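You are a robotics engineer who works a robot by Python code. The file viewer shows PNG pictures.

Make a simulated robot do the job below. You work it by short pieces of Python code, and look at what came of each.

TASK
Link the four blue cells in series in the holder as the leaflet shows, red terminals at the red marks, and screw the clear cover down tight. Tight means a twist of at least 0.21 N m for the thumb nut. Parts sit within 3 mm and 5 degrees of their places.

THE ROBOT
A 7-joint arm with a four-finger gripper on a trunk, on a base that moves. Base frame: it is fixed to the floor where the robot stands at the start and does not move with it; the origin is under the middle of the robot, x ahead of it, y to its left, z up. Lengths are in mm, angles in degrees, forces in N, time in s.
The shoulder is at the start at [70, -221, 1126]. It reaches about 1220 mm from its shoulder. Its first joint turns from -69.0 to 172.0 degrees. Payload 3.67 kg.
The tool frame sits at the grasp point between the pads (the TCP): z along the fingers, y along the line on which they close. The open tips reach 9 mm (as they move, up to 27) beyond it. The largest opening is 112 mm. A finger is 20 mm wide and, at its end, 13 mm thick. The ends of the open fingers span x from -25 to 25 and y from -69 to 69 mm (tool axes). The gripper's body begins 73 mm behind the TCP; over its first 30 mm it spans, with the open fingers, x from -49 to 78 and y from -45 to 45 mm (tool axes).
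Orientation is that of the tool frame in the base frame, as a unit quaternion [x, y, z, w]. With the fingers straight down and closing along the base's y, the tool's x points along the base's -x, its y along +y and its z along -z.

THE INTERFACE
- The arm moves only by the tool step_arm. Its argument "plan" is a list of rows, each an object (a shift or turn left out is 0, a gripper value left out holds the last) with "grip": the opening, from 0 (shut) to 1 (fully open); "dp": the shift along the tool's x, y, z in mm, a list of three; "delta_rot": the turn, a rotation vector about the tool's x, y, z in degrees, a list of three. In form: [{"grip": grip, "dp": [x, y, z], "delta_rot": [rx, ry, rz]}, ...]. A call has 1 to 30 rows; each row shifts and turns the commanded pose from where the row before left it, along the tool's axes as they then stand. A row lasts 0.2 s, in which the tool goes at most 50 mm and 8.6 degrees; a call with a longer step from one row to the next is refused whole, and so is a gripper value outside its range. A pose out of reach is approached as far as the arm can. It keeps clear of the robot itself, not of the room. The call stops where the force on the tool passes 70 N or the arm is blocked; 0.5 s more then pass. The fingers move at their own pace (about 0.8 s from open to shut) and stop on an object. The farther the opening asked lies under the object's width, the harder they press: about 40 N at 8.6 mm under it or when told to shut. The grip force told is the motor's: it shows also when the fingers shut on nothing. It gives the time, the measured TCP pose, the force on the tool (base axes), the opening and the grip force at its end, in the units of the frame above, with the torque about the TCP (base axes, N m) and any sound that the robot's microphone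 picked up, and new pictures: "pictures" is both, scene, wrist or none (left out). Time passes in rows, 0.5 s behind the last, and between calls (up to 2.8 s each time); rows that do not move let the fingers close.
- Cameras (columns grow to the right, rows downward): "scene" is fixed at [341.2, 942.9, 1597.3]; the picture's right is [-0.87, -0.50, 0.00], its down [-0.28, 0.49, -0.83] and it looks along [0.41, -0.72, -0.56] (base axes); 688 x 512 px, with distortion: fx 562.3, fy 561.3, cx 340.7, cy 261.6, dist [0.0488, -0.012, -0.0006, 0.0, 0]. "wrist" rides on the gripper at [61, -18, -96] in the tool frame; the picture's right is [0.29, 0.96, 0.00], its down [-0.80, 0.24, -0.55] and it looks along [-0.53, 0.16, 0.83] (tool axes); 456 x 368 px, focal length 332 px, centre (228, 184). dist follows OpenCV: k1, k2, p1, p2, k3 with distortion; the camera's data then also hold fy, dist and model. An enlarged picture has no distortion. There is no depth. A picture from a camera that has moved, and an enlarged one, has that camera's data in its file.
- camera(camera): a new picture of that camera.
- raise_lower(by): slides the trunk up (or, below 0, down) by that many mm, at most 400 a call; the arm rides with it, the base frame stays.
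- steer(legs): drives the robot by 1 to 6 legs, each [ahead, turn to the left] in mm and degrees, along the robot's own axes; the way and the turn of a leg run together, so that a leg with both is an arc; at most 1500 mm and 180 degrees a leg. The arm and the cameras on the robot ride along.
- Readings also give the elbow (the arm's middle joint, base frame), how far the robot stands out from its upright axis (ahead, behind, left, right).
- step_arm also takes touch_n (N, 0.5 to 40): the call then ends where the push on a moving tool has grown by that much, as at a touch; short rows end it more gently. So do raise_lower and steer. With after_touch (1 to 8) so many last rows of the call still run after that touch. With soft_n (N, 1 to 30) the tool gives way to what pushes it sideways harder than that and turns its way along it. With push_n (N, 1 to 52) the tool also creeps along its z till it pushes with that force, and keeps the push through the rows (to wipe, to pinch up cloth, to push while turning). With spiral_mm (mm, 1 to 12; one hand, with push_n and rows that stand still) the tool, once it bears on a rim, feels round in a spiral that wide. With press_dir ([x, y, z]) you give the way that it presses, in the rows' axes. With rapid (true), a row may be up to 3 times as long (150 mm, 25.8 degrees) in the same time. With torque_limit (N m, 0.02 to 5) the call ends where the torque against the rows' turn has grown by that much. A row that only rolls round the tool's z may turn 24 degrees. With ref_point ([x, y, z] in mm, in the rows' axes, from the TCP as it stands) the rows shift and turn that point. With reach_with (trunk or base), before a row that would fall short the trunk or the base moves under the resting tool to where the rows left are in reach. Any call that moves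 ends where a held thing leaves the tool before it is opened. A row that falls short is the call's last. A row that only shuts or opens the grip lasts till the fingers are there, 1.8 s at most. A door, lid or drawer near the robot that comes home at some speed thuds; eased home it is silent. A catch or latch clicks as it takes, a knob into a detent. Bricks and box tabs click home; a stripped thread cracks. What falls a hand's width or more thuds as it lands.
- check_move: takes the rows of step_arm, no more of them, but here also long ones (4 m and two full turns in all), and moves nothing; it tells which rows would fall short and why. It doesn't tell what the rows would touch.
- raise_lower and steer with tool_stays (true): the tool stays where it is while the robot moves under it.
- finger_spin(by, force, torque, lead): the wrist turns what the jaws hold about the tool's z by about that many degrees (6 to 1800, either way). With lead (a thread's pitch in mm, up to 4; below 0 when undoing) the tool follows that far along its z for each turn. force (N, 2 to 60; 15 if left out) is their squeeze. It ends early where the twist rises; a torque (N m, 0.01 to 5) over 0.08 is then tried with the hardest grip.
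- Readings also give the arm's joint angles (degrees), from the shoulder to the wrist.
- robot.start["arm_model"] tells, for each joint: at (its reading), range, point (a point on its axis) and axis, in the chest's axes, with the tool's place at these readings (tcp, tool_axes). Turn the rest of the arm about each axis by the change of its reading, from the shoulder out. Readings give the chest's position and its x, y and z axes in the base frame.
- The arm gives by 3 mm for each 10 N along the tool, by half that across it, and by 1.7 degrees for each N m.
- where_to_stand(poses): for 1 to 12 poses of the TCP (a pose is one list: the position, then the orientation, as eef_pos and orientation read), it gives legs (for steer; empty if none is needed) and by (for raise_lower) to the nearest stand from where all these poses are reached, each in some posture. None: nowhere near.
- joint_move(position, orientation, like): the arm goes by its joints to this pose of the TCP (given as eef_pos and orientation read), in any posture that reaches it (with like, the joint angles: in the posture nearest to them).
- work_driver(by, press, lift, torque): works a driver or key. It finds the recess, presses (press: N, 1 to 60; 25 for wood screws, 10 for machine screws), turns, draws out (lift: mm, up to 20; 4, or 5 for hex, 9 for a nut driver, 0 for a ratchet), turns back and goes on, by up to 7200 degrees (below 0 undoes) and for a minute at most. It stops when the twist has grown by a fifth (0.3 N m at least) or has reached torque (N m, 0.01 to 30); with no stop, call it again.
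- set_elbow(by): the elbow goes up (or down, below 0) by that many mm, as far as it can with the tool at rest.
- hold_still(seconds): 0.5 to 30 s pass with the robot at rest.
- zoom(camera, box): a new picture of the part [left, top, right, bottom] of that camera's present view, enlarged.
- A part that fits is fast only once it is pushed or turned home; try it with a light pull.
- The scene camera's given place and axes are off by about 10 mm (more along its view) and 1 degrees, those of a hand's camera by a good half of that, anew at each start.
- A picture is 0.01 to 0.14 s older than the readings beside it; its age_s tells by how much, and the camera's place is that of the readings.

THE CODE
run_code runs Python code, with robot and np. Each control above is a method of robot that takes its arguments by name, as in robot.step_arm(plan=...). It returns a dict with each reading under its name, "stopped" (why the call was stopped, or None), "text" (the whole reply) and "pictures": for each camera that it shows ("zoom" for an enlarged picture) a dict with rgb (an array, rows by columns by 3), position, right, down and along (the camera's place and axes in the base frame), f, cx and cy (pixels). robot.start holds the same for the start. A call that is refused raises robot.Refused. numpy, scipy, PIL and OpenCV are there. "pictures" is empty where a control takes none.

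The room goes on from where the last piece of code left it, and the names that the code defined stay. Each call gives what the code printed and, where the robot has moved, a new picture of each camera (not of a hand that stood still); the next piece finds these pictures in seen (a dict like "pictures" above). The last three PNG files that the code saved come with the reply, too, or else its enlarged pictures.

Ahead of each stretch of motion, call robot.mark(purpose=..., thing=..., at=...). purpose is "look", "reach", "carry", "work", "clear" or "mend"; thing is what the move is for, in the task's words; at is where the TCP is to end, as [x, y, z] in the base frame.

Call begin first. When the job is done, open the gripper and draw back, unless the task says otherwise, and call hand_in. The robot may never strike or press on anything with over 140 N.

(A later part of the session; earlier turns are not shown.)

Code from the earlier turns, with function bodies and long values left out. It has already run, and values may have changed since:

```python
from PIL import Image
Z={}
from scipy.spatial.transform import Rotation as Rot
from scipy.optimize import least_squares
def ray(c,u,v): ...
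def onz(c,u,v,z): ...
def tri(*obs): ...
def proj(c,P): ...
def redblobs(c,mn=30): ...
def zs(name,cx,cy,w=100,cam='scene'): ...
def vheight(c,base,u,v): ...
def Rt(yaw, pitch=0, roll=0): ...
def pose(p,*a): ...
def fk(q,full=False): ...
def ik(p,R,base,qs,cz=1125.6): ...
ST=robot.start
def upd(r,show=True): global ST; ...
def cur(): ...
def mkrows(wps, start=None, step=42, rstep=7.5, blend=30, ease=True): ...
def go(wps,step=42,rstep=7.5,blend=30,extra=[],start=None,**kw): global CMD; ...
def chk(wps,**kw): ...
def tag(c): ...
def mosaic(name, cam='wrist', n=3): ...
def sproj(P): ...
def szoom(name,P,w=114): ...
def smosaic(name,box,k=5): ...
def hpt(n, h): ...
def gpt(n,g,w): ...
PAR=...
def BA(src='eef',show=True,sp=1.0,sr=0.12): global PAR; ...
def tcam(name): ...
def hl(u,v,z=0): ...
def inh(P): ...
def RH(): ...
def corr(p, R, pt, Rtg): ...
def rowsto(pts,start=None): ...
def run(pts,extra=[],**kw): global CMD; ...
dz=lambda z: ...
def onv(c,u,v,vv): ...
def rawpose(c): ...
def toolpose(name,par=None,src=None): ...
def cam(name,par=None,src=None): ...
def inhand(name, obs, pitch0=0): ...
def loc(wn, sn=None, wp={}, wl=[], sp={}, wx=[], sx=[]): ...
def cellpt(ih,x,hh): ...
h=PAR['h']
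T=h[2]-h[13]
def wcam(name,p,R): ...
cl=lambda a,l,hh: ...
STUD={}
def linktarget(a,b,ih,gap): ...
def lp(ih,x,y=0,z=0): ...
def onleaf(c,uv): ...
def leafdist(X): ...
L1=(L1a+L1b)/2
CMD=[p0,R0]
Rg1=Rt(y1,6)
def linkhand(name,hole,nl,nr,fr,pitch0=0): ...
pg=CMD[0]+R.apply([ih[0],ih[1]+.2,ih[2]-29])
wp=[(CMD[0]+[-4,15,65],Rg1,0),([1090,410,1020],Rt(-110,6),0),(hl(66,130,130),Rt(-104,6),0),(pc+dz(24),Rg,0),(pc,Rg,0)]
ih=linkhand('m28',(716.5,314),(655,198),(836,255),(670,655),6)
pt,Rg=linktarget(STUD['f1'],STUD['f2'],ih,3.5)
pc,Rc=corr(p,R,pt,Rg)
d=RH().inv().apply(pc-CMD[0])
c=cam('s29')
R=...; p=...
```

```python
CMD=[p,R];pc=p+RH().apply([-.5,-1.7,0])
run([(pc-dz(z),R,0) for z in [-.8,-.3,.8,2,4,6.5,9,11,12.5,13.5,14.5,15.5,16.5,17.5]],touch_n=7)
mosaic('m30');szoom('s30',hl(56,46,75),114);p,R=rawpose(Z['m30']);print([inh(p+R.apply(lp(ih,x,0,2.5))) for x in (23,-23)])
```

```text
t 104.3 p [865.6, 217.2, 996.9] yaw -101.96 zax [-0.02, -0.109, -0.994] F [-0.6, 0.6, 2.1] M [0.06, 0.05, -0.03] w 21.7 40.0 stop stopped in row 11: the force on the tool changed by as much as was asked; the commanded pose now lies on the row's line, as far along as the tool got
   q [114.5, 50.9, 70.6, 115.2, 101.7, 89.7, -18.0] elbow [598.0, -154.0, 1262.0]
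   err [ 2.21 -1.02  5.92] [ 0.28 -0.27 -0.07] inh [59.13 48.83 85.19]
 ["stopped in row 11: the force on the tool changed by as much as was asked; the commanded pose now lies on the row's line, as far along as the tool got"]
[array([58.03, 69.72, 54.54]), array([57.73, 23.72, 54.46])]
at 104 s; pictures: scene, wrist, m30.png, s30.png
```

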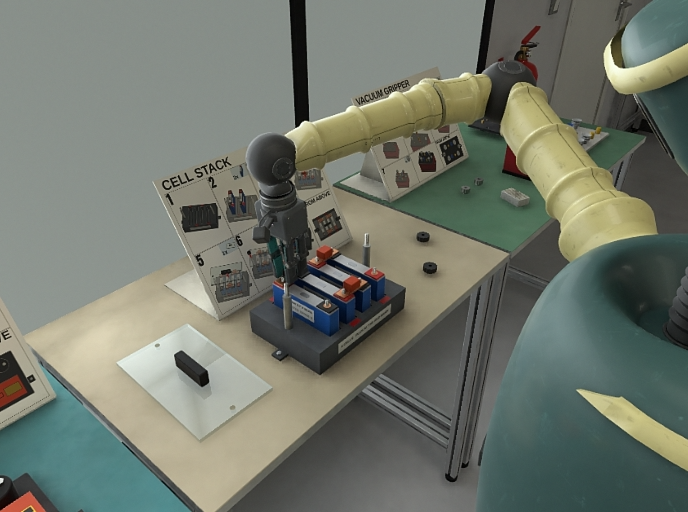

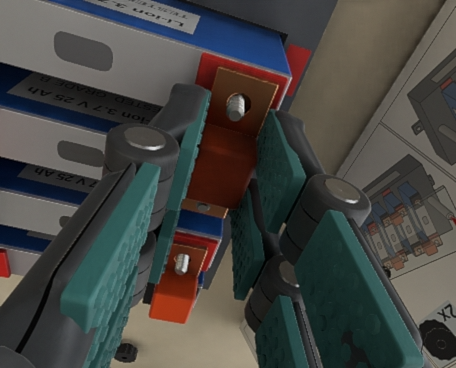

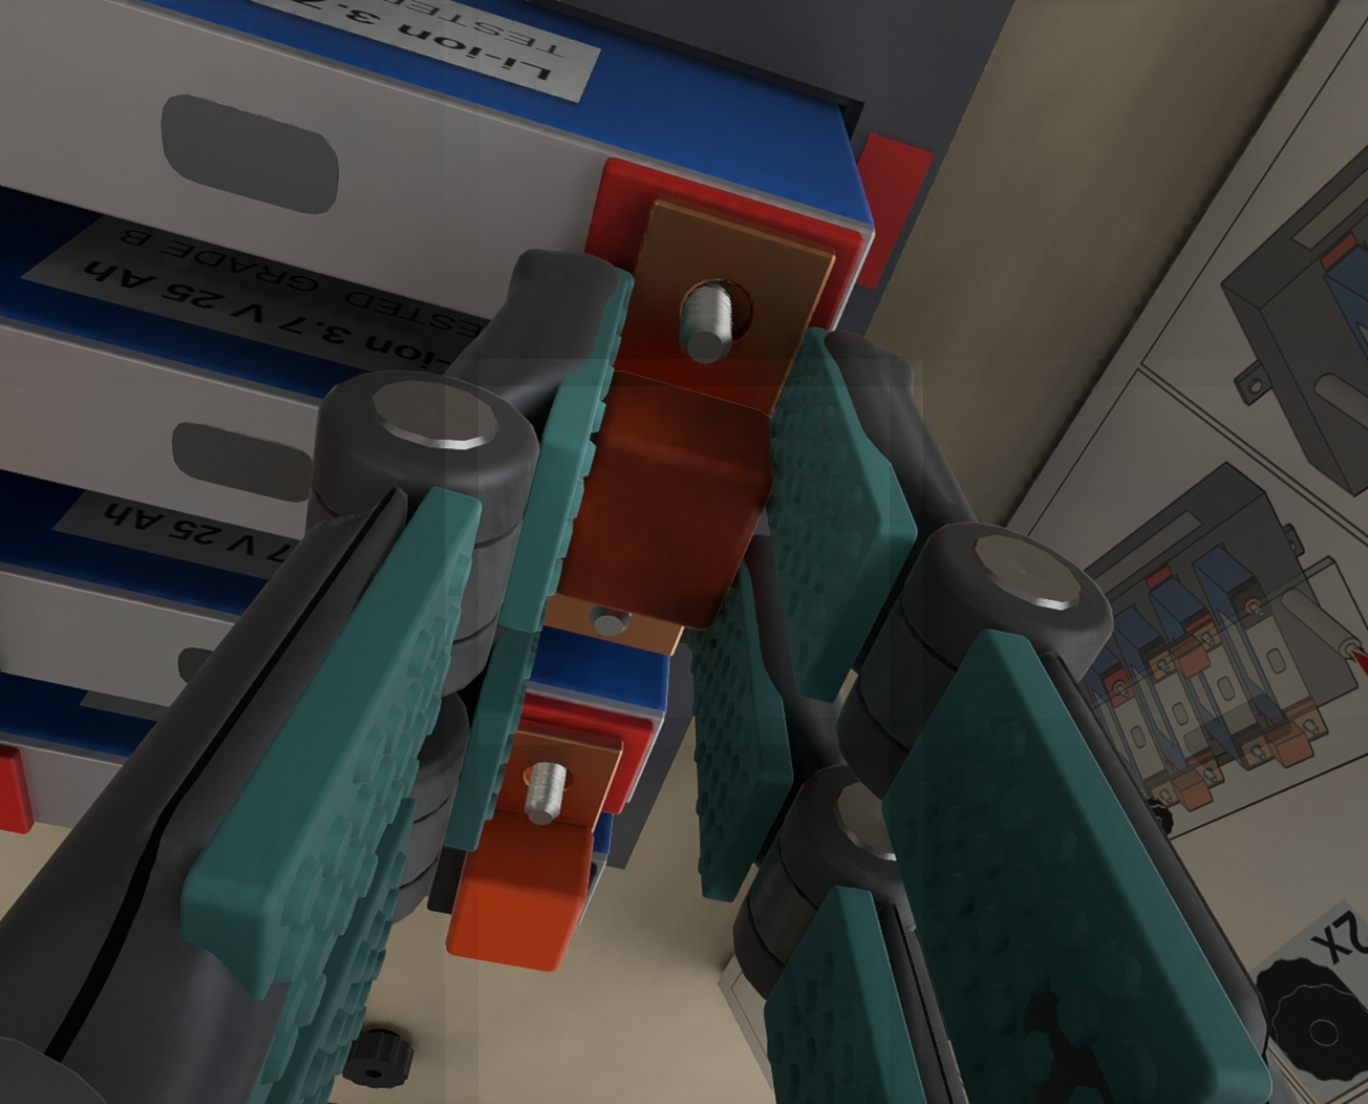

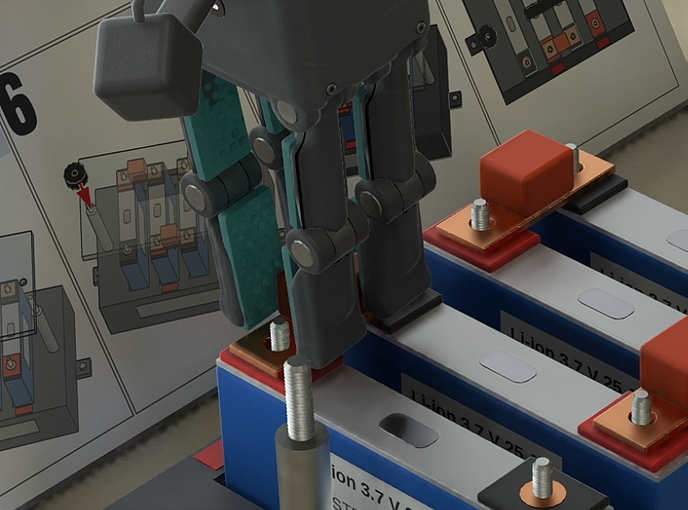

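```python
c=cam('s28b');b=onz(c,455,636,T);th=vheight(c,b,454,621)[2]-T;print('thick',th)
ha,hb=onz(c,241.5,150,T+th),onz(c,615.5,461.5,T+th);CV=(ha+hb)/2;yV=np.degrees(np.arctan2(*(ha-hb)[[1,0]]));print(ha,hb,np.linalg.norm(ha-hb),CV,yV)
RV=Rot.from_euler('z',yV,degrees=True)
print([RV.inv().apply(onz(c,*uv,T+th)-CV) for uv in [(41,236),(390,41),(815,362),(454,621),(463,360),(501,335),(337,255)]],'hole d',np.linalg.norm(onz(c,600,461.5,T+th)-onz(c,631,461.5,T+th)))
print('handle top',vheight(c,CV,407,236)-CV)
p0,R0=rawpose(Z['m30']);CMD=[p0,R0]
robot.mark(purpose='clear',thing='link on cells 1 and 2',at=[float(x) for x in p0+dz(28)])
run([(p0-dz(.2),R0,36),(p0-dz(.2),R0,36),(p0+dz(8),R0,36),(p0+dz(28),R0,36)])
gV=CV+dz(27+4)
robot.mark(purpose='reach',thing='clear cover',at=[float(x) for x in gV])
wp=[(p0+[4,15,52],Rt(-97,5),36),([905,400,1035],Rt(-40),44),(gV+Rt(yV).apply([10,0,-45]),Rt(yV),44)]
chk(wp+[(gV,Rt(yV))])
go(wp,step=40);mosaic('m31');smosaic('s31',[250,220,440,380]);szoom('s31b',CV+dz(30),170);
```

```text
thick 6.912071201957133
[1041.12  414.08  866.68] [819.81 468.12 866.68] 227.81387356118202 [930.46 441.1  866.68] -13.721470194593033
[array([126.79,  75.72,   0.  ]), array([127.12, -75.93,   0.  ]), array([-128.89,  -75.47,    0.  ]), array([-128.8 ,   75.63,    0.  ]), array([-38.13,   7.25,   0.  ]), array([-38.03,  -8.94,   0.  ]), array([38.6 ,  7.56,  0.  ])] hole d 10.381355687938008
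handle top [-0.52 -0.6  28.77]
t 105.9 p [863.6, 218.7, 1025.7] yaw -101.95 zax [-0.021, -0.107, -0.994] F [0.6, 0.2, 0.1] M [0.02, 0.0, 0.0] w 36.0 0.1 stop None
   q [116.4, 50.8, 71.3, 114.7, 103.7, 91.3, -18.5] elbow [595.1, -149.3, 1276.0]
   err [-1.21  0.85 -0.04] [ 0.02 -0.   -0.  ] inh [ 56.87  49.89 113.99]
every row is in reach
t 108.9 p [920.8, 443.1, 941.1] yaw -13.78 zax [-0.003, -0.008, -1.0] F [1.0, 0.2, 0.4] M [0.0, 0.0, -0.03] w 44.0 0.0 stop None
   q [102.4, 29.1, 78.4, 103.4, 99.3, 82.8, -94.7] elbow [736.2, 5.9, 1221.8]
   rows 13 err [ 0.05 -0.37 -1.58] [-0.44  0.17 -0.06]
at 109 s; pictures: scene, wrist, m31.png, s31.png, s31b.png
```

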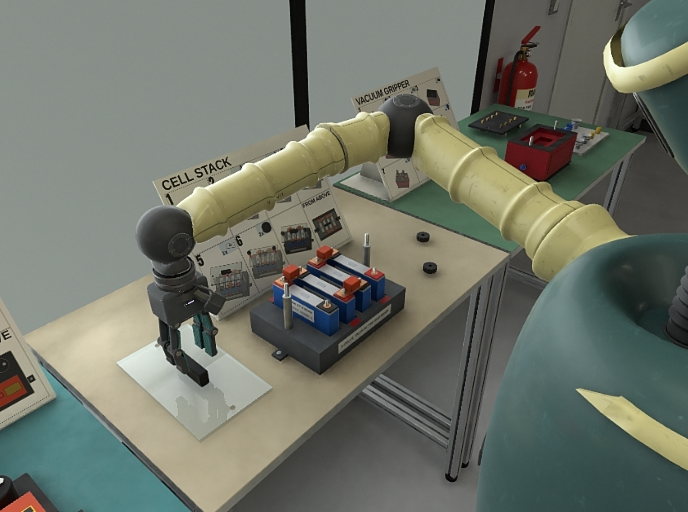

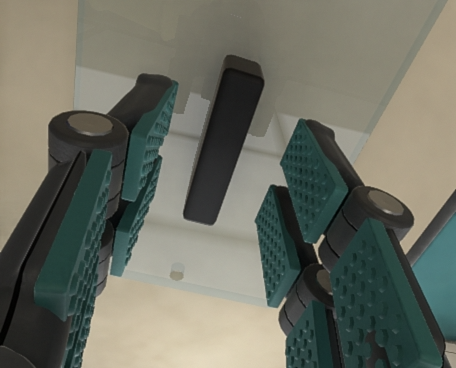

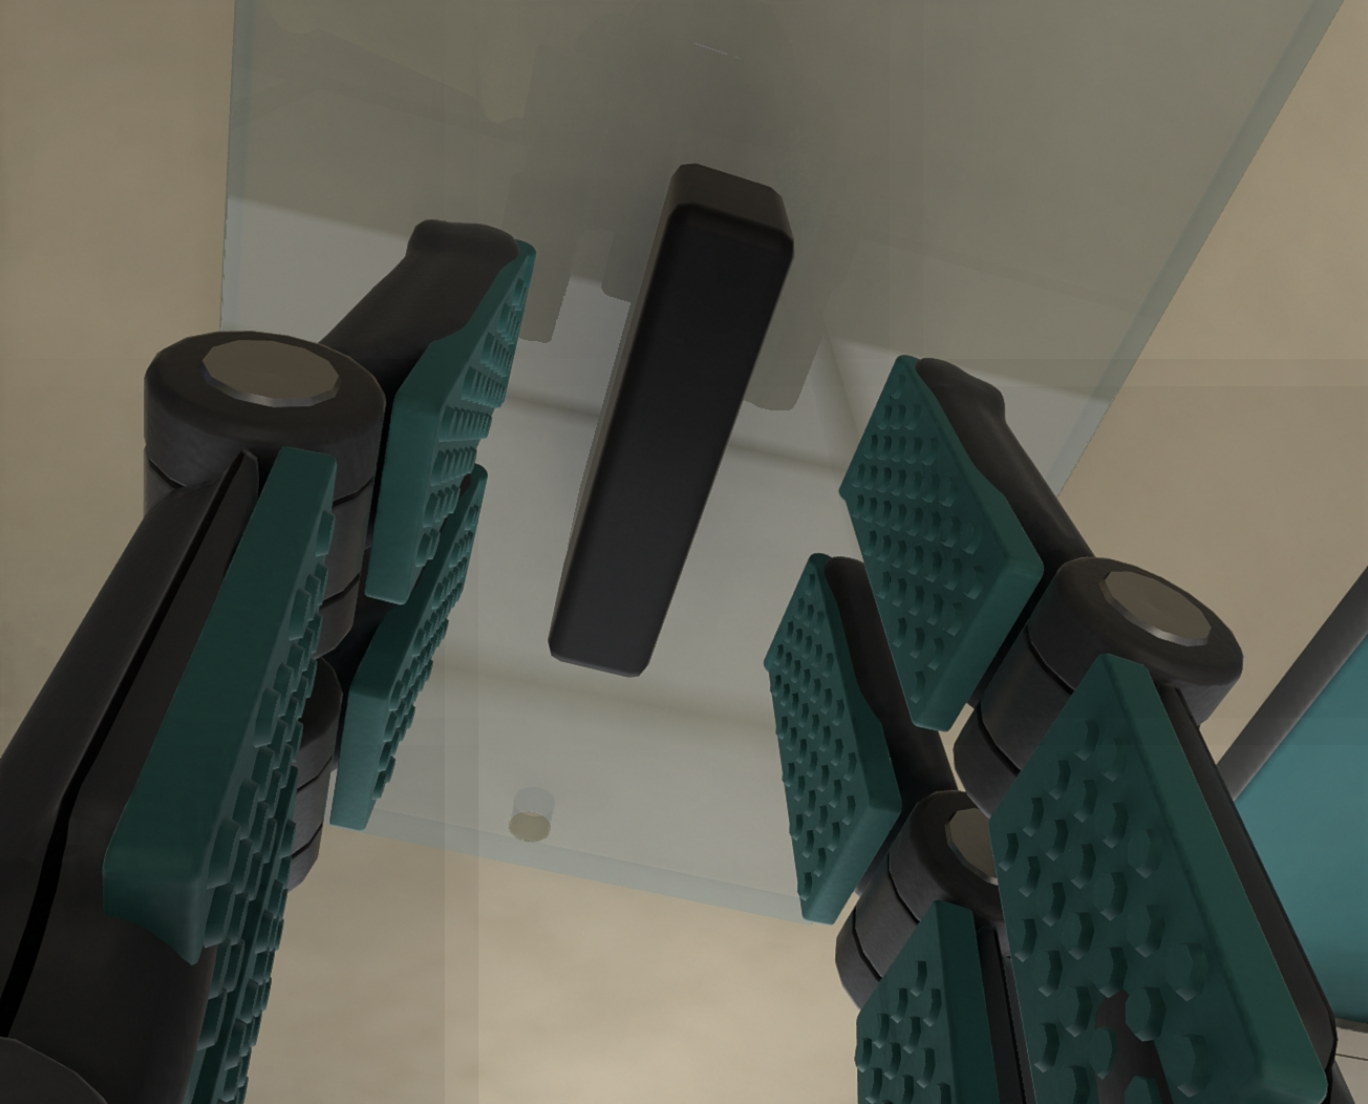

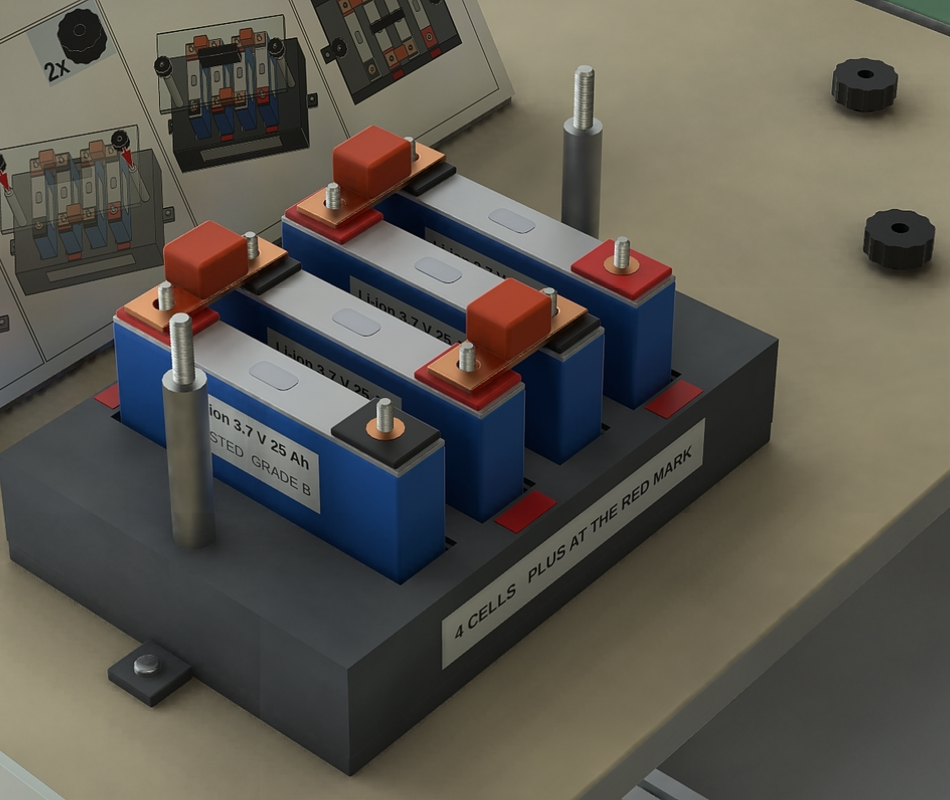

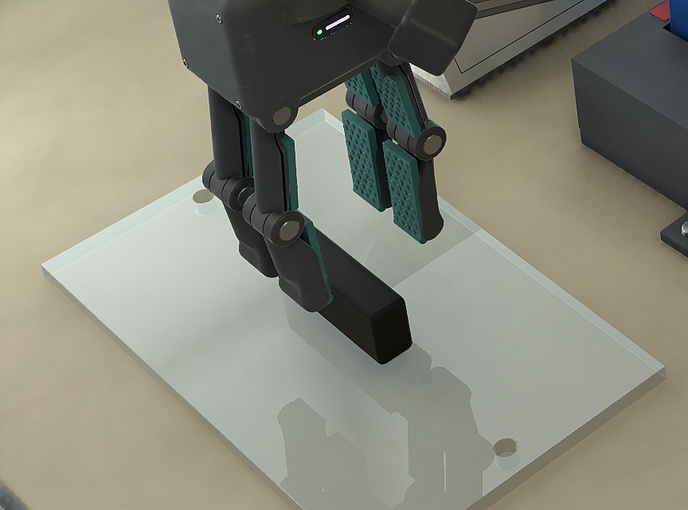

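```python
p,R=loc('m31','s31b',sp={'g.led':(319.5,32.5),'g.p+':(281,116),'g.k+':(289,230.5),'g.k-':(432.5,144)})
c=wcam('m31',p,R);X,e=tri((c,530,826),(cam('s28b'),241.5,150));print(X,e,ha)
print([RV.inv().apply(onz(c,*uv,T+th)-CV) for uv in [(530,826),(235,0),(220,328),(1345,0),(1060,495)]])
pc,Rc=corr(p,R,CV+dz(31),Rt(yV));print(pc)
go([(pc+dz(24),Rc,32),(pc,Rc,30)],step=20,extra=[{'grip':0.0}])
mosaic('m32');smosaic('s32',[110,295,280,445]);
```

```text
loc [ 0.23  0.29  0.   -0.01  0.   -0.  ] res [ 0.1 -0.3  0.2  0.2  0.5 -0.5 -0.2  0.5]
[1039.6   415.2   868.05] [0.14922715564210456, 0.14922715564176842] [1041.12  414.08  866.68]
[array([113.48,   0.85,   0.  ]), array([-42.24, -75.5 ,   0.  ]), array([  9.1 , -75.33,   0.  ]), array([-87.94,  76.89,   0.  ]), array([-3.55, 76.96,  0.  ])]
[930.89 440.96 898.62]
t 110.4 p [931.7, 441.2, 898.0] yaw -13.78 zax [-0.002, 0.004, -1.0] F [-0.4, -1.1, 0.2] M [0.24, 0.16, -0.03] w 17.9 40.3 stop None
   q [99.3, 29.1, 77.3, 102.3, 96.4, 80.1, -95.5] elbow [741.2, 4.6, 1194.7]
   rows 5 err [ 0.81  0.24 -0.62] [-0.25  0.26 -0.11]
at 110 s; pictures: scene, wrist, m32.png, s32.png
```

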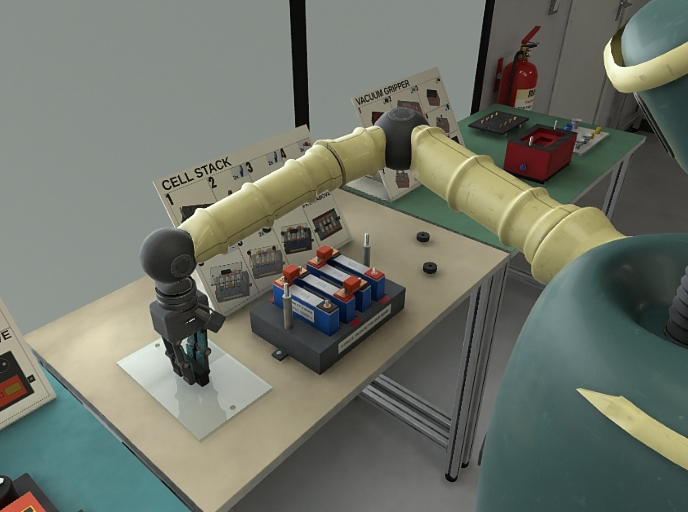

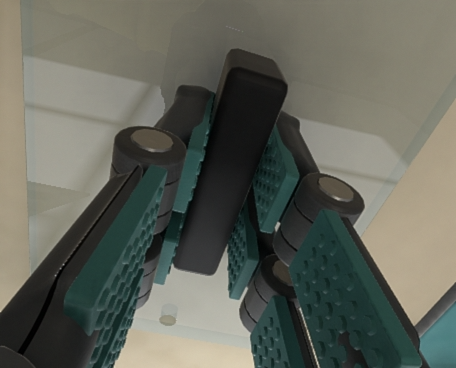

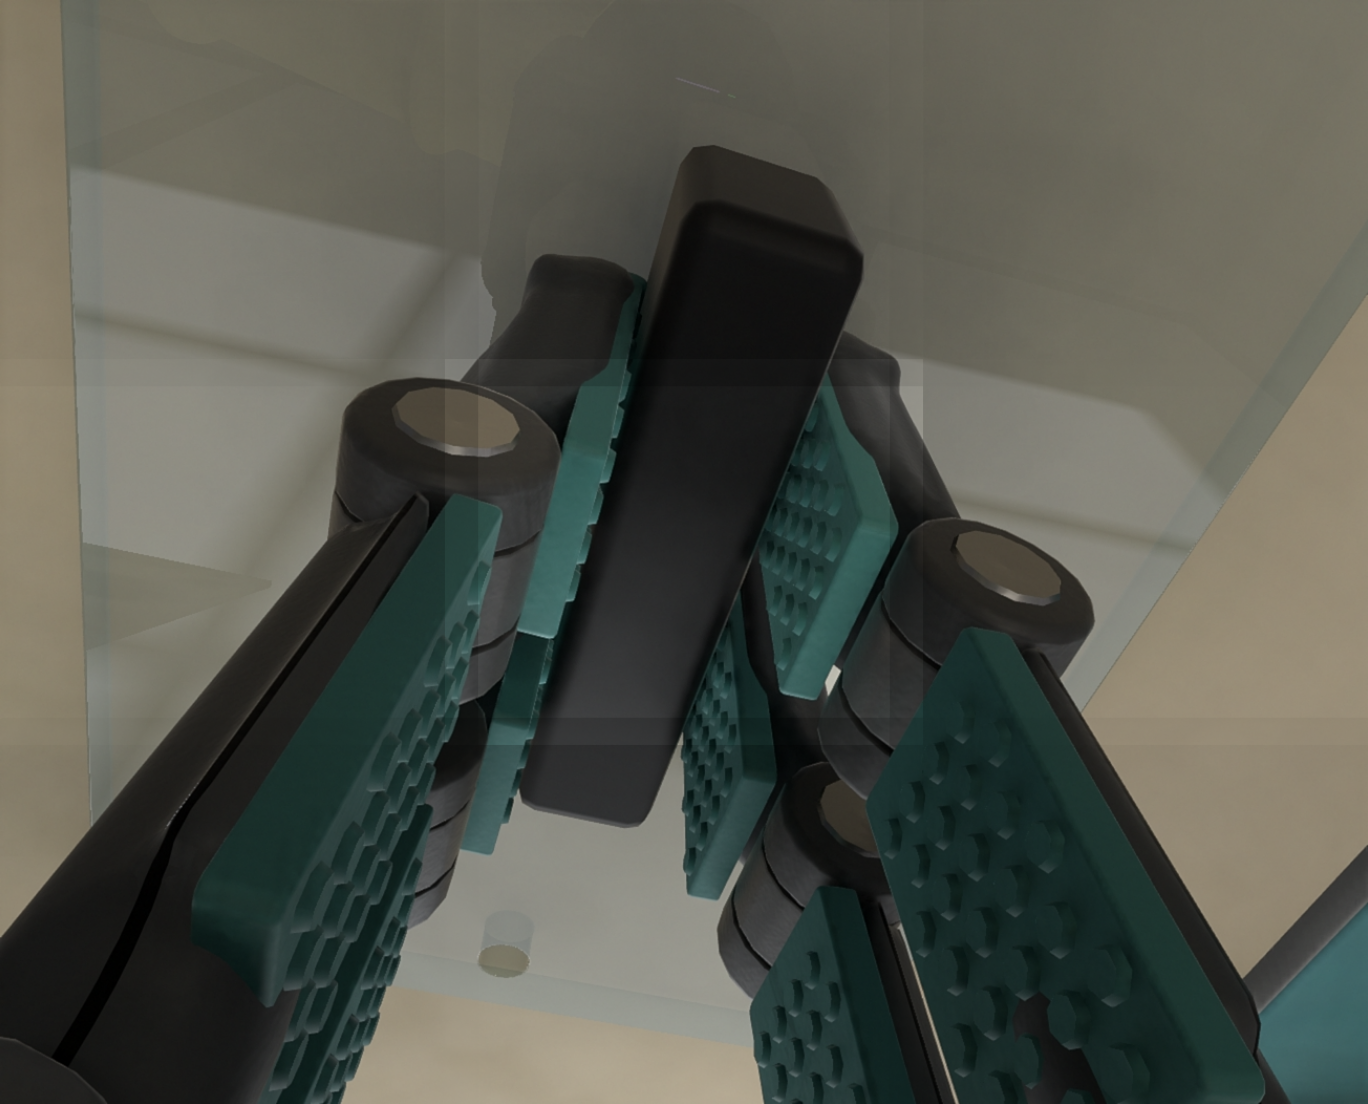

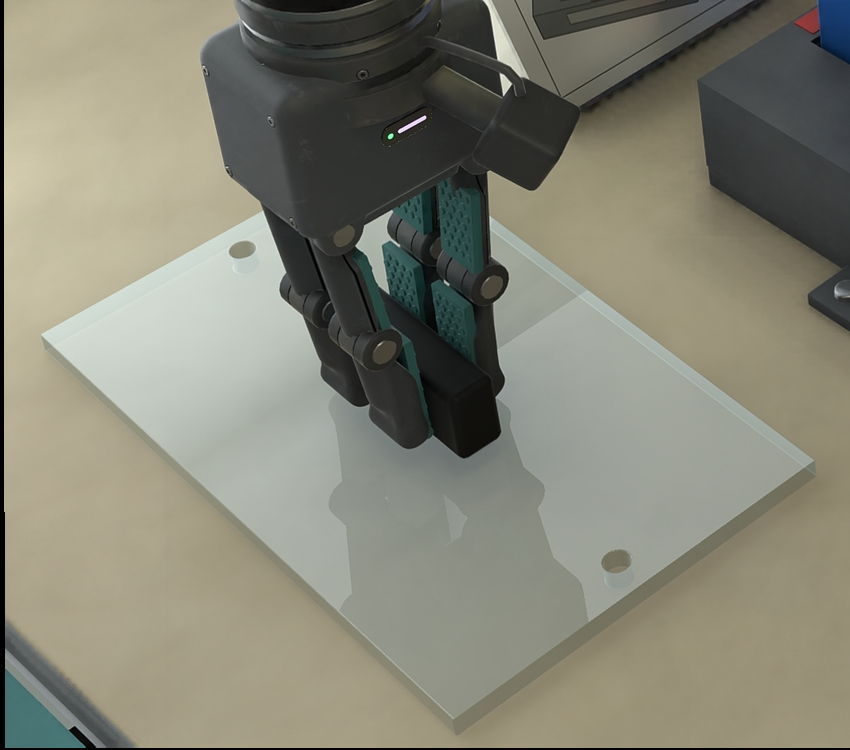

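```python
p,R=loc('m32','s32',sp={'g.led':(391,137),'g.p+':(343,236),'g.k+':(385,351),'g.k-':(491.5,287)})
X,e=tri((wcam('m32',p,R),503.5,961),(cam('s32'),242.5,249.5));print(X,e)
ha,hb=onz(cam('s32'),242.5,249.5,X[2]),onz(cam('s32'),616.5,561,X[2]);HF,HN=R.inv().apply(ha-p),R.inv().apply(hb-p);print(HF,HN,np.linalg.norm(ha-hb))
print([R.inv().apply(onz(wcam('m32',p,R),*uv,X[2])-p) for uv in [(61,0),(90,820),(1367,294),(1084,707)]])
Rg=Rt(h[3]-90);mid=(HF+HN)/2;pt=hl(0,0,h[9]+8+8)-Rg.apply(mid);off=CMD[0]-p;print(off,pt);pc=pt+off*.5
wp=[(CMD[0]+[-3,0,70],CMD[1],0),(hl(58,272,162),Rt(-27),0),(hl(3,30,168),Rg,0),(pc+dz(14),Rg,0),(pc,Rg,0)]
chk(wp)
robot.mark(purpose='carry',thing='clear cover onto the two posts',at=[float(x) for x in pt-dz(35)])
go(wp,step=38,rstep=7,extra=[{},{}]);mosaic('m33');smosaic('s33',[240,190,430,380]);
```

```text
loc [-0.79 -0.76 -0.13  0.01 -0.01  0.01] res [-0.7 -0.5 -0.1  0.4 -0.6  0.5  0.1 -0.3]
[1039.95  414.49  867.53] [0.18433948967612718, 0.1843394896765661]
[-112.93   -0.11   30.81] [114.65  -0.05  31.31] 227.5876936183731
[array([ 34.36, -75.94,  30.81]), array([-94.44, -75.54,  30.53]), array([46.98, 75.36, 31.48]), array([-22.32,  75.18,  31.32])]
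[ 0.36 -0.1   0.04] [ 797.66  180.6  1058.16]
every row is in reach
t 114.6 p [798.2, 181.2, 1059.6] yaw -101.86 zax [0.001, -0.007, -1.0] F [-0.5, -0.9, -4.6] M [0.01, -0.01, -0.01] w 17.9 39.6 stop None
   q [121.1, 61.1, 72.7, 122.8, 107.6, 91.2, -19.5] elbow [518.1, -206.7, 1262.8]
   rows 20 err [0.36 0.65 1.42] [-0.41 -0.04 -0.09]
at 115 s; pictures: scene, wrist, m33.png, s33.png
```

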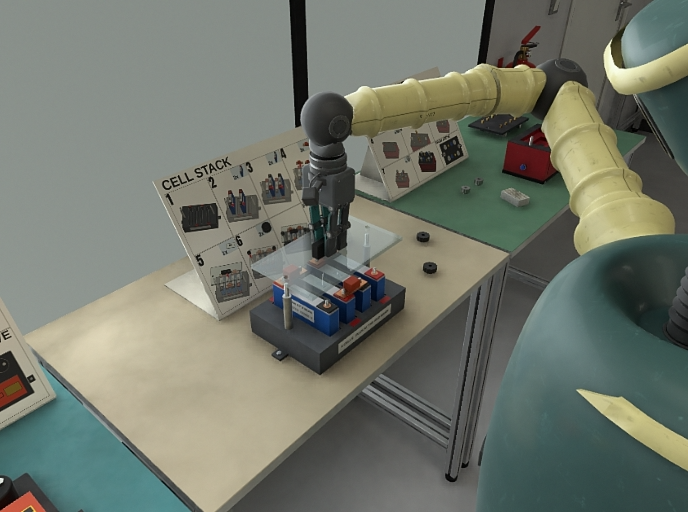

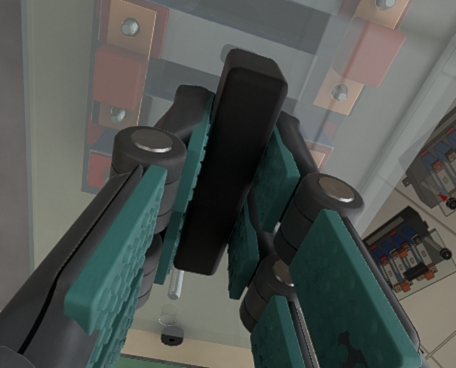

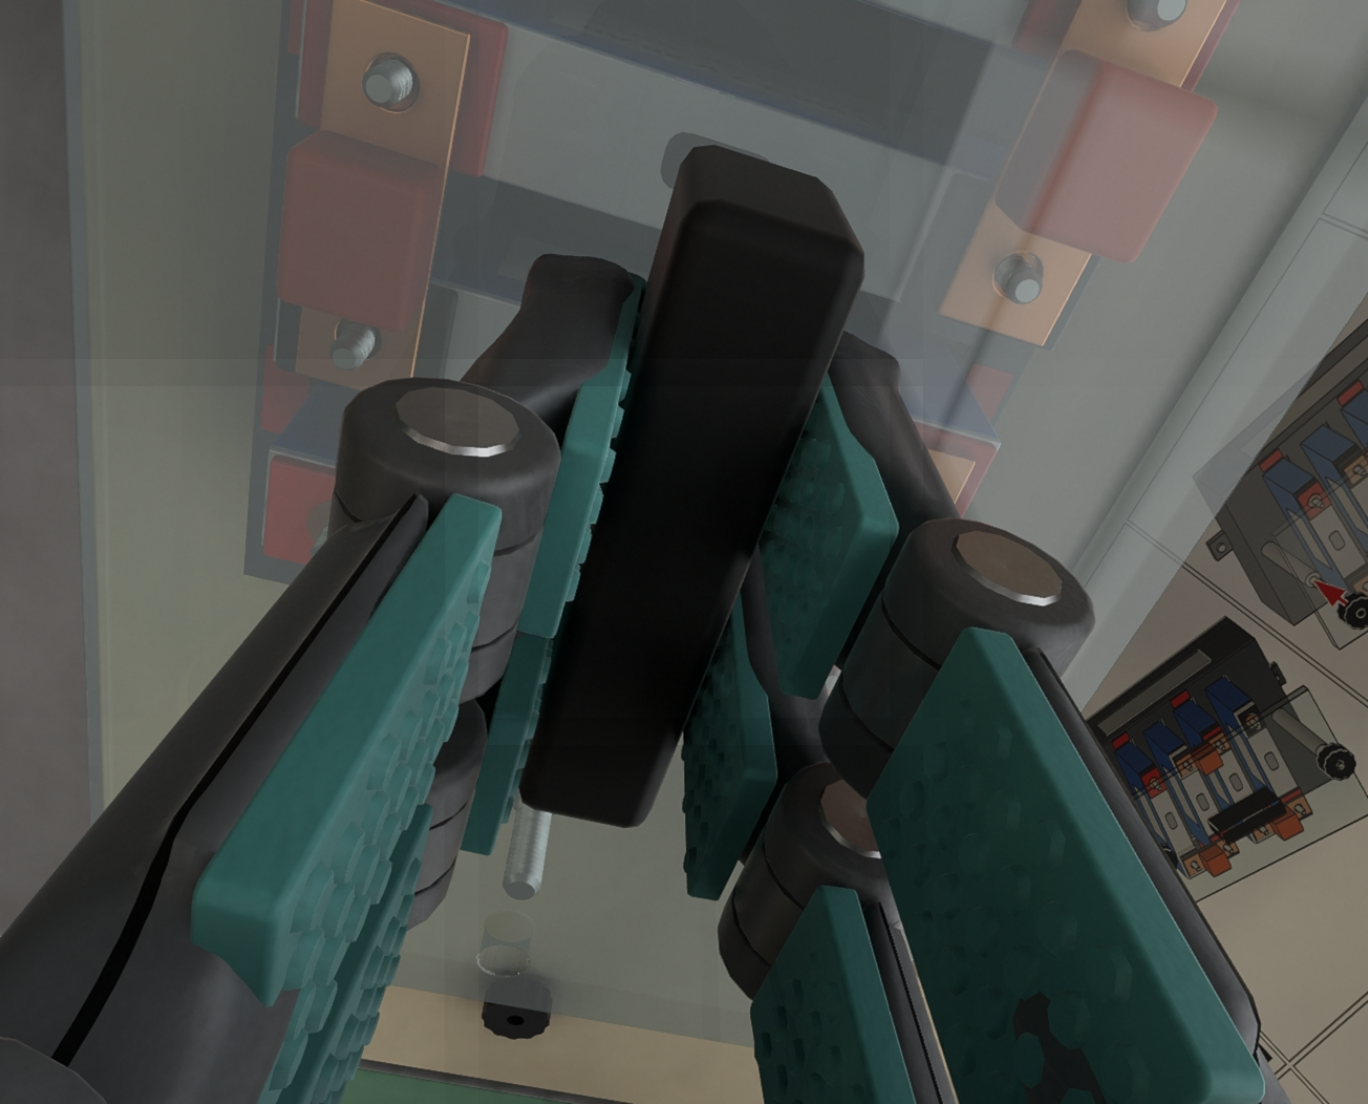

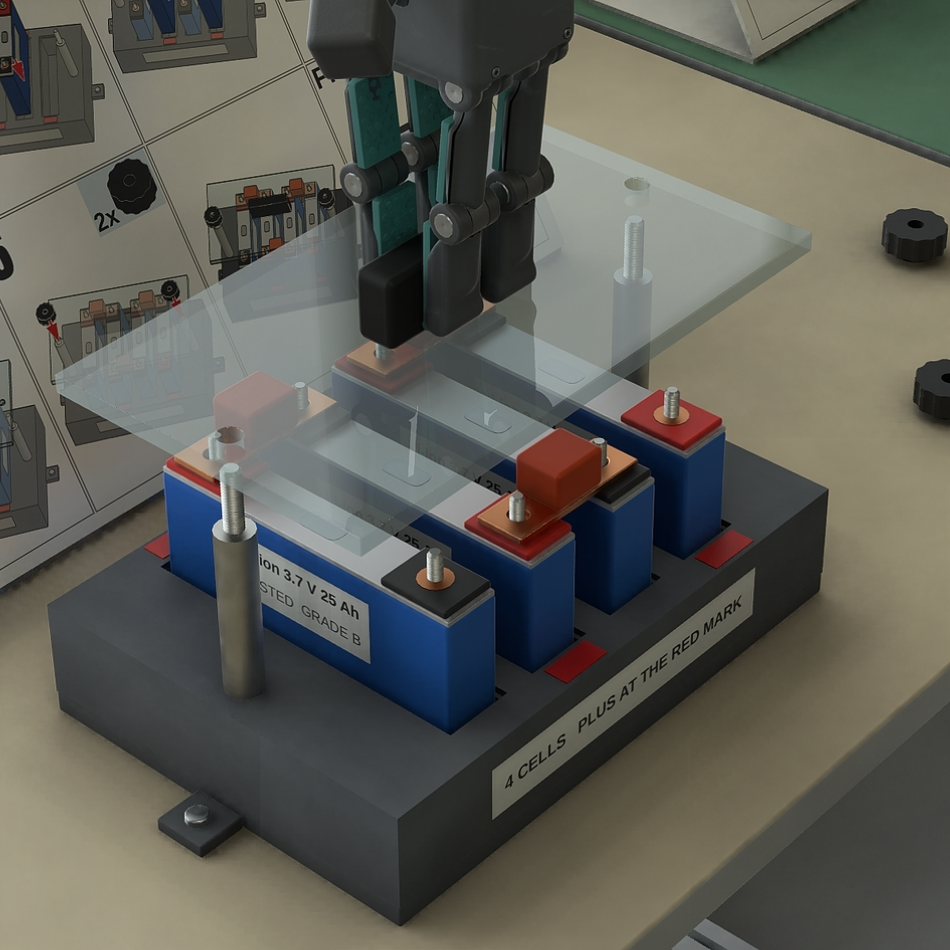

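```python
c=cam('s31')
for n,uv in dict(f2=(250,234.5),f1=(165.5,285),n3=(548.5,290.5),n2=(467,345)).items(): STUD[n]=onz(c,*uv,h[2]+63.9);print(n,inh(STUD[n]))
p,R=loc('m33','s33',wp={'P2t':(520.5,889),'NRt':(244,573)},wx=[(STUD['n2'],(382.5,85)),(STUD['n3'],(346,354)),(STUD['f2'],(1023,288)),(STUD['f1'],(1169,7))],
   sp={'g.k+':(353,185),'g.k-':(443,226),'g.p-':(453,95)})
X,e=tri((wcam('m33',p,R),502.5,961),(cam('s33'),637,183.5));print('far hole',inh(X),e,'in tool',R.inv().apply(X-p))
print('model',inh(p+R.apply(HF)),inh(p+R.apply(HN)))
o,d=ray(cam('s33'),229,435.5);b=(o-X)@d;t=-b-np.sqrt(b*b-((o-X)@(o-X)-2*h[8]*2*h[8]));Y=o+t*d;print('near hole',inh(Y),R.inv().apply(Y-p))
szoom('z1',hl(0,114,105),50);szoom('z2',hl(0,-114,105),50);zs('z3',170,310,70,'wrist');Image.fromarray(Z['z3']['rgb']).save('z3.png')
```

```text
f2 [56.47 23.15 63.9 ]
f1 [56.71 68.85 63.9 ]
n3 [-55.81 -23.58  63.9 ]
n2 [-55.19  23.18  63.9 ]
loc [-0.89 -0.64 -0.53 -0.07  0.01  0.02] res [-1.1 -0.6 -0.2 -0.2 -0.6  2.2 -0.5  1.5  1.6  1.5 -0.  -1.5  0.1 -1.2  0.3 -1.5  1.  -2.2]
far hole [  -0.66 -114.05  116.3 ] [0.17492944817659162, 0.17492944817633035] in tool [-113.06   -0.08   31.46]
model [  -0.69 -113.91  116.96] [ -0.59 113.66 114.73]
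near hole [ -0.26 113.92 113.55] [114.92   0.29  32.48]
at 115 s; pictures: z1.png, z2.png, z3.png
```

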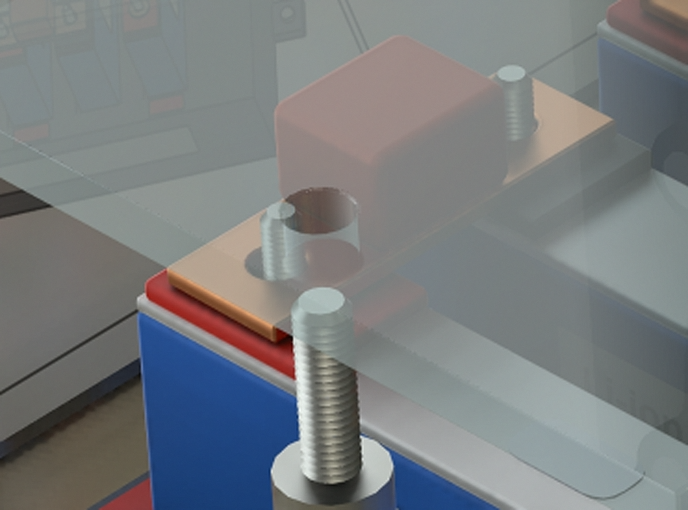

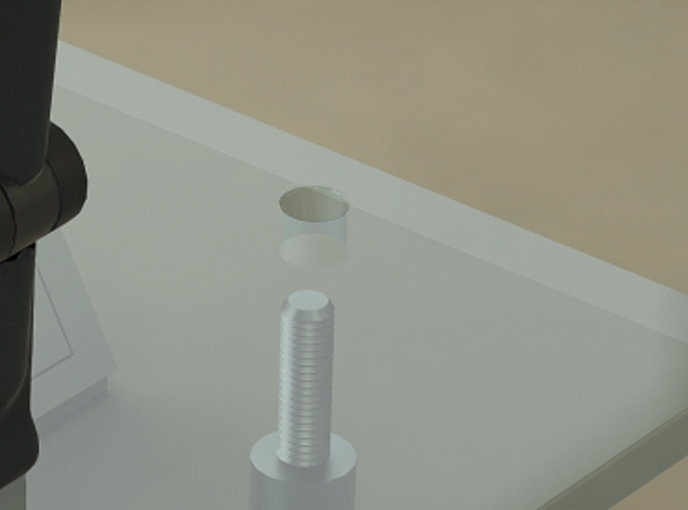

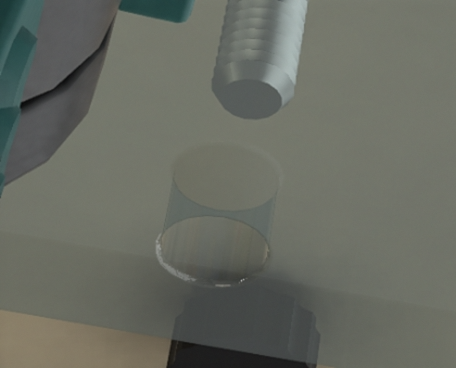

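```python
dR=Rot.from_rotvec(RH().apply([.5,0,0]),degrees=True)
pc=CMD[0]+RH().apply([.35,-.3,0]);Rc=dR*CMD[1]
run([(pc-dz(z),Rc,0) for z in [1.5,3.5,5.5,7.5,9.5,12,15,19,23,27,30,32.5,34.5,36,37.2,38.4,39.6,40.8,42]],touch_n=9)
mosaic('m34');smosaic('s34',[240,190,430,380]);p,R=rawpose(Z['m34']);print(inh(p+R.apply(HF)),inh(p+R.apply(HN)))
```

```text
t 118.6 p [797.4, 179.5, 1023.2] yaw -101.77 zax [0.002, 0.001, -1.0] F [0.3, -0.4, -2.8] M [-0.06, 0.01, -0.01] w 17.9 39.8 stop stopped in row 17: the force on the tool changed by as much as was asked; the commanded pose now lies on the row's line, as far along as the tool got
   q [118.0, 61.9, 72.2, 124.0, 104.5, 88.7, -19.3] elbow [520.0, -213.1, 1245.2]
   err [-0.72 -0.69  7.02] [-0.42  0.01  0.  ] inh [  0.05  -1.99 111.49]
 ["stopped in row 17: the force on the tool changed by as much as was asked; the commanded pose now lies on the row's line, as far along as the tool got"]
[   0.01 -114.04   80.97] [  0.18 113.54  80.99]
at 119 s; pictures: scene, wrist, m34.png, s34.png
```

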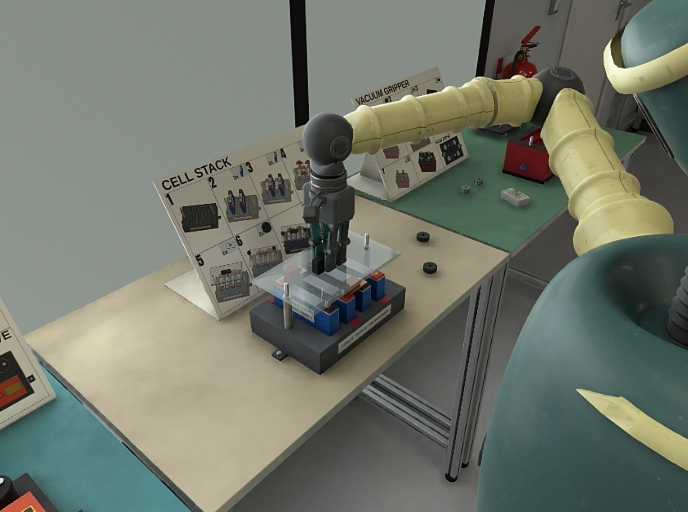

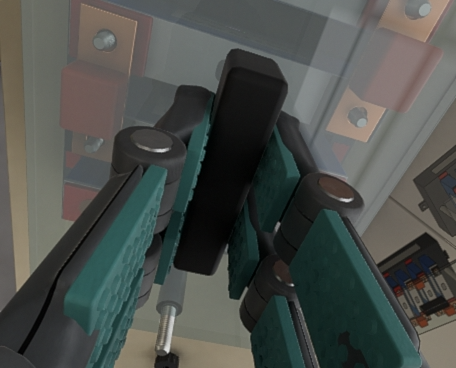

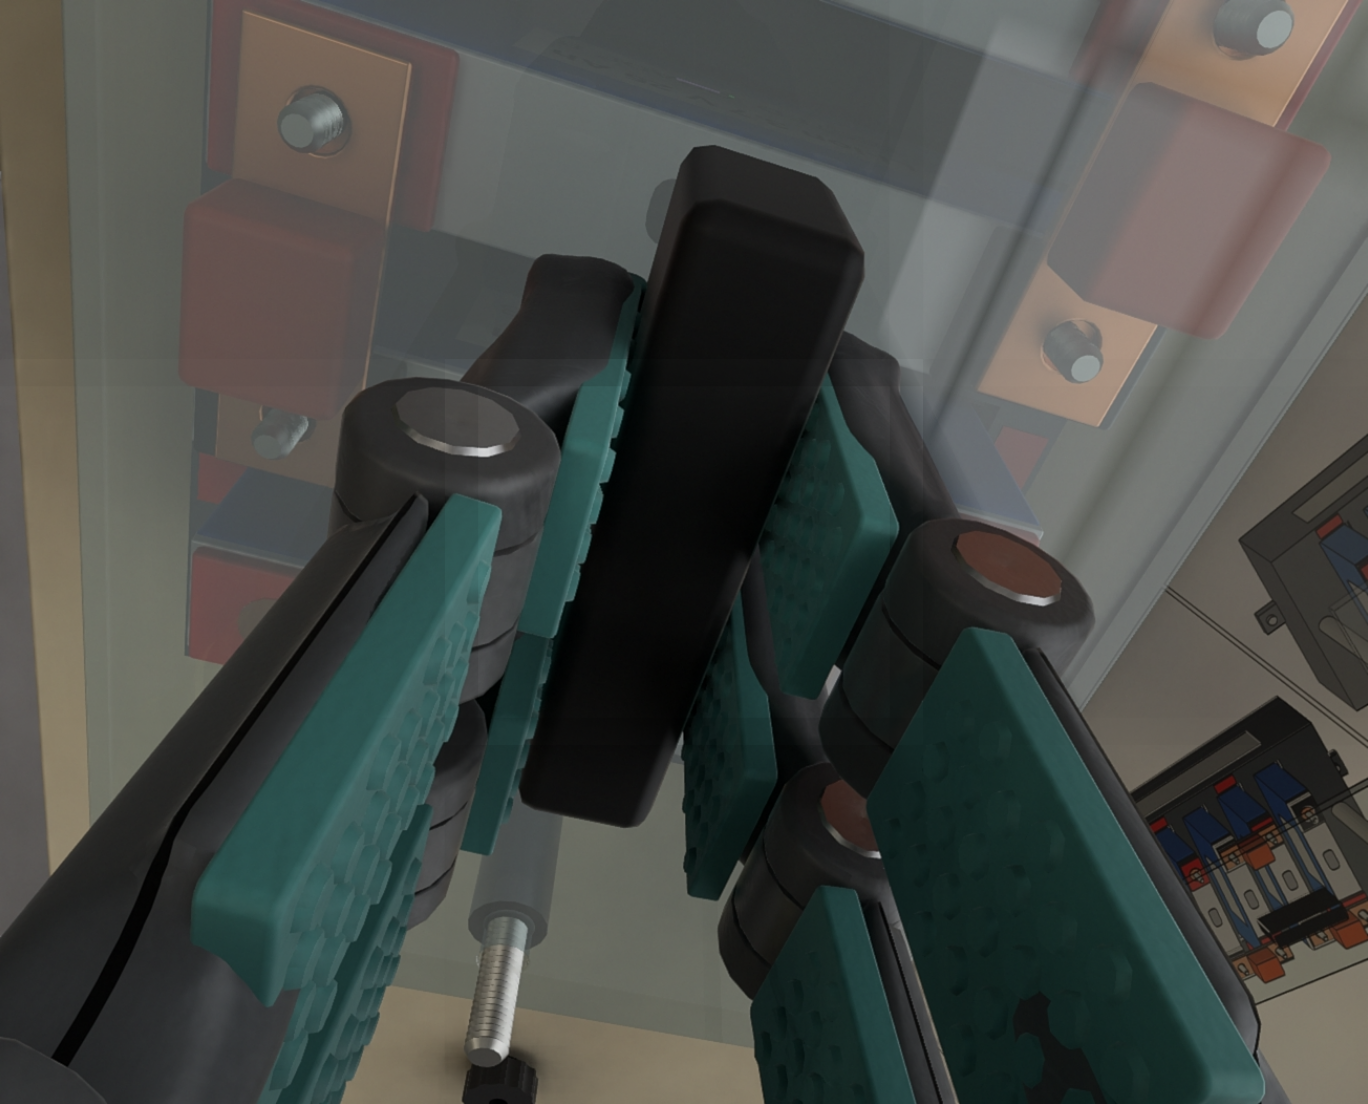

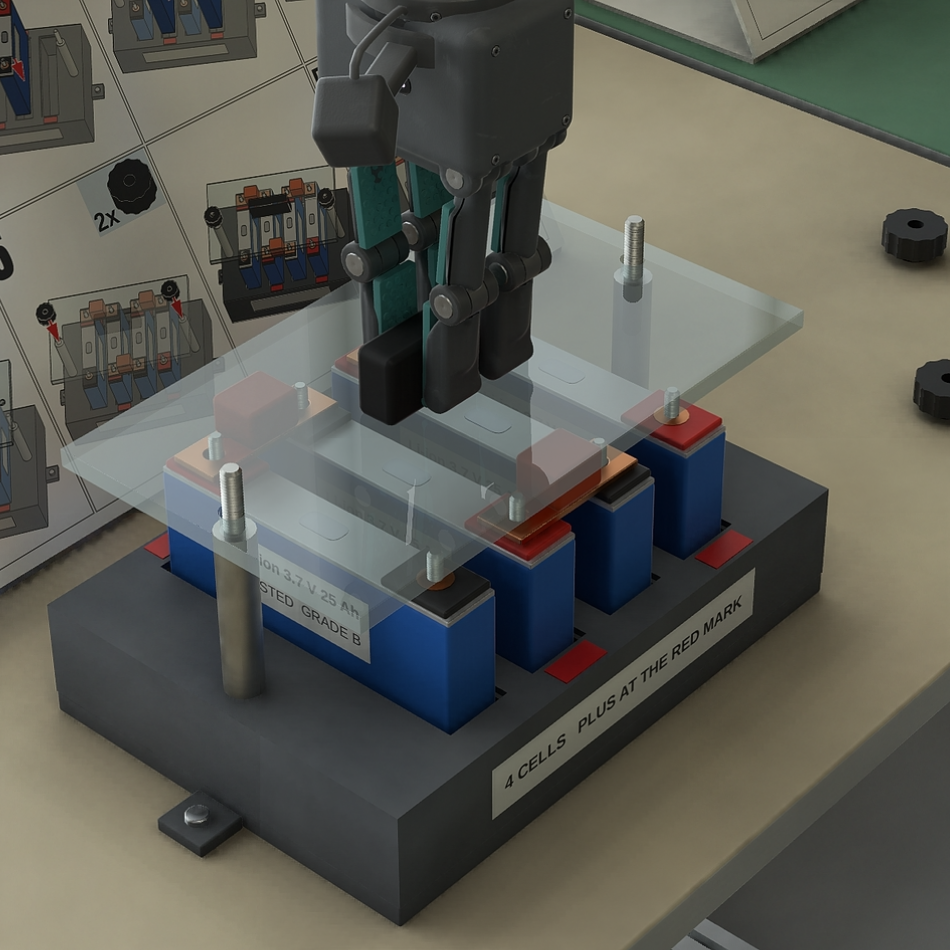

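```python
szoom('zn',PAR['XN2']-dz(8),40)
N2=PAR['XN2'].copy();N1,e=tri((cam('s2'),914,324.5),(cam('m24'),716.5,984));print(N2,N1,e,T)
p0,R0=rawpose(Z['m34']);CMD=[p0,R0]
robot.mark(purpose='clear',thing='clear cover',at=[float(x) for x in p0+dz(34)])
run([(p0-dz(.6),R0,None),(p0-dz(.6),R0,34),(p0+dz(10),R0,34),(p0+dz(34),R0,34)])
gN=np.r_[N2[:2],T+31];RN=Rt(-62)
robot.mark(purpose='reach',thing='thumb nut (first)',at=[float(x) for x in gN])
wp=[(p0+[-8,-14,46],Rt(-99),44),([705,-25,1050],Rt(-72),52),(gN+dz(95),RN,52),(gN+dz(36),RN,52)]
chk(wp+[(gN,RN)])
go(wp,step=40);mosaic('m35');smosaic('s35',[240,190,470,380]);
```

```text
[685.46 -79.08 875.71] [ 751.35 -198.94  876.01] [0.08113872270533855, 0.08113872270517943] 859.7712804920835
t 120.0 p [797.9, 181.2, 1057.0] yaw -101.77 zax [0.003, 0.003, -1.0] F [-0.8, 0.0, -0.2] M [0.0, 0.05, -0.02] w 34.1 0.0 stop None
   q [120.5, 61.4, 73.3, 122.9, 107.5, 90.9, -19.6] elbow [515.7, -209.8, 1263.8]
   err [ 0.27  0.92 -0.75] [ 0.04 -0.05  0.03] inh [  0.2   -0.22 145.29]
every row is in reach
t 122.6 p [682.9, -77.8, 924.9] yaw -62.01 zax [-0.005, 0.003, -1.0] F [0.1, -0.5, -0.4] M [-0.02, -0.01, 0.01] w 51.6 0.0 stop None
   q [117.5, 96.6, 67.1, 127.0, 90.4, 95.4, -87.9] elbow [249.2, -284.2, 1101.2]
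   rows 11 err [-2.56  1.28 -1.87] [ 0.18  0.29 -0.01]
at 123 s; pictures: scene, wrist, zn.png, m35.png, s35.png
```

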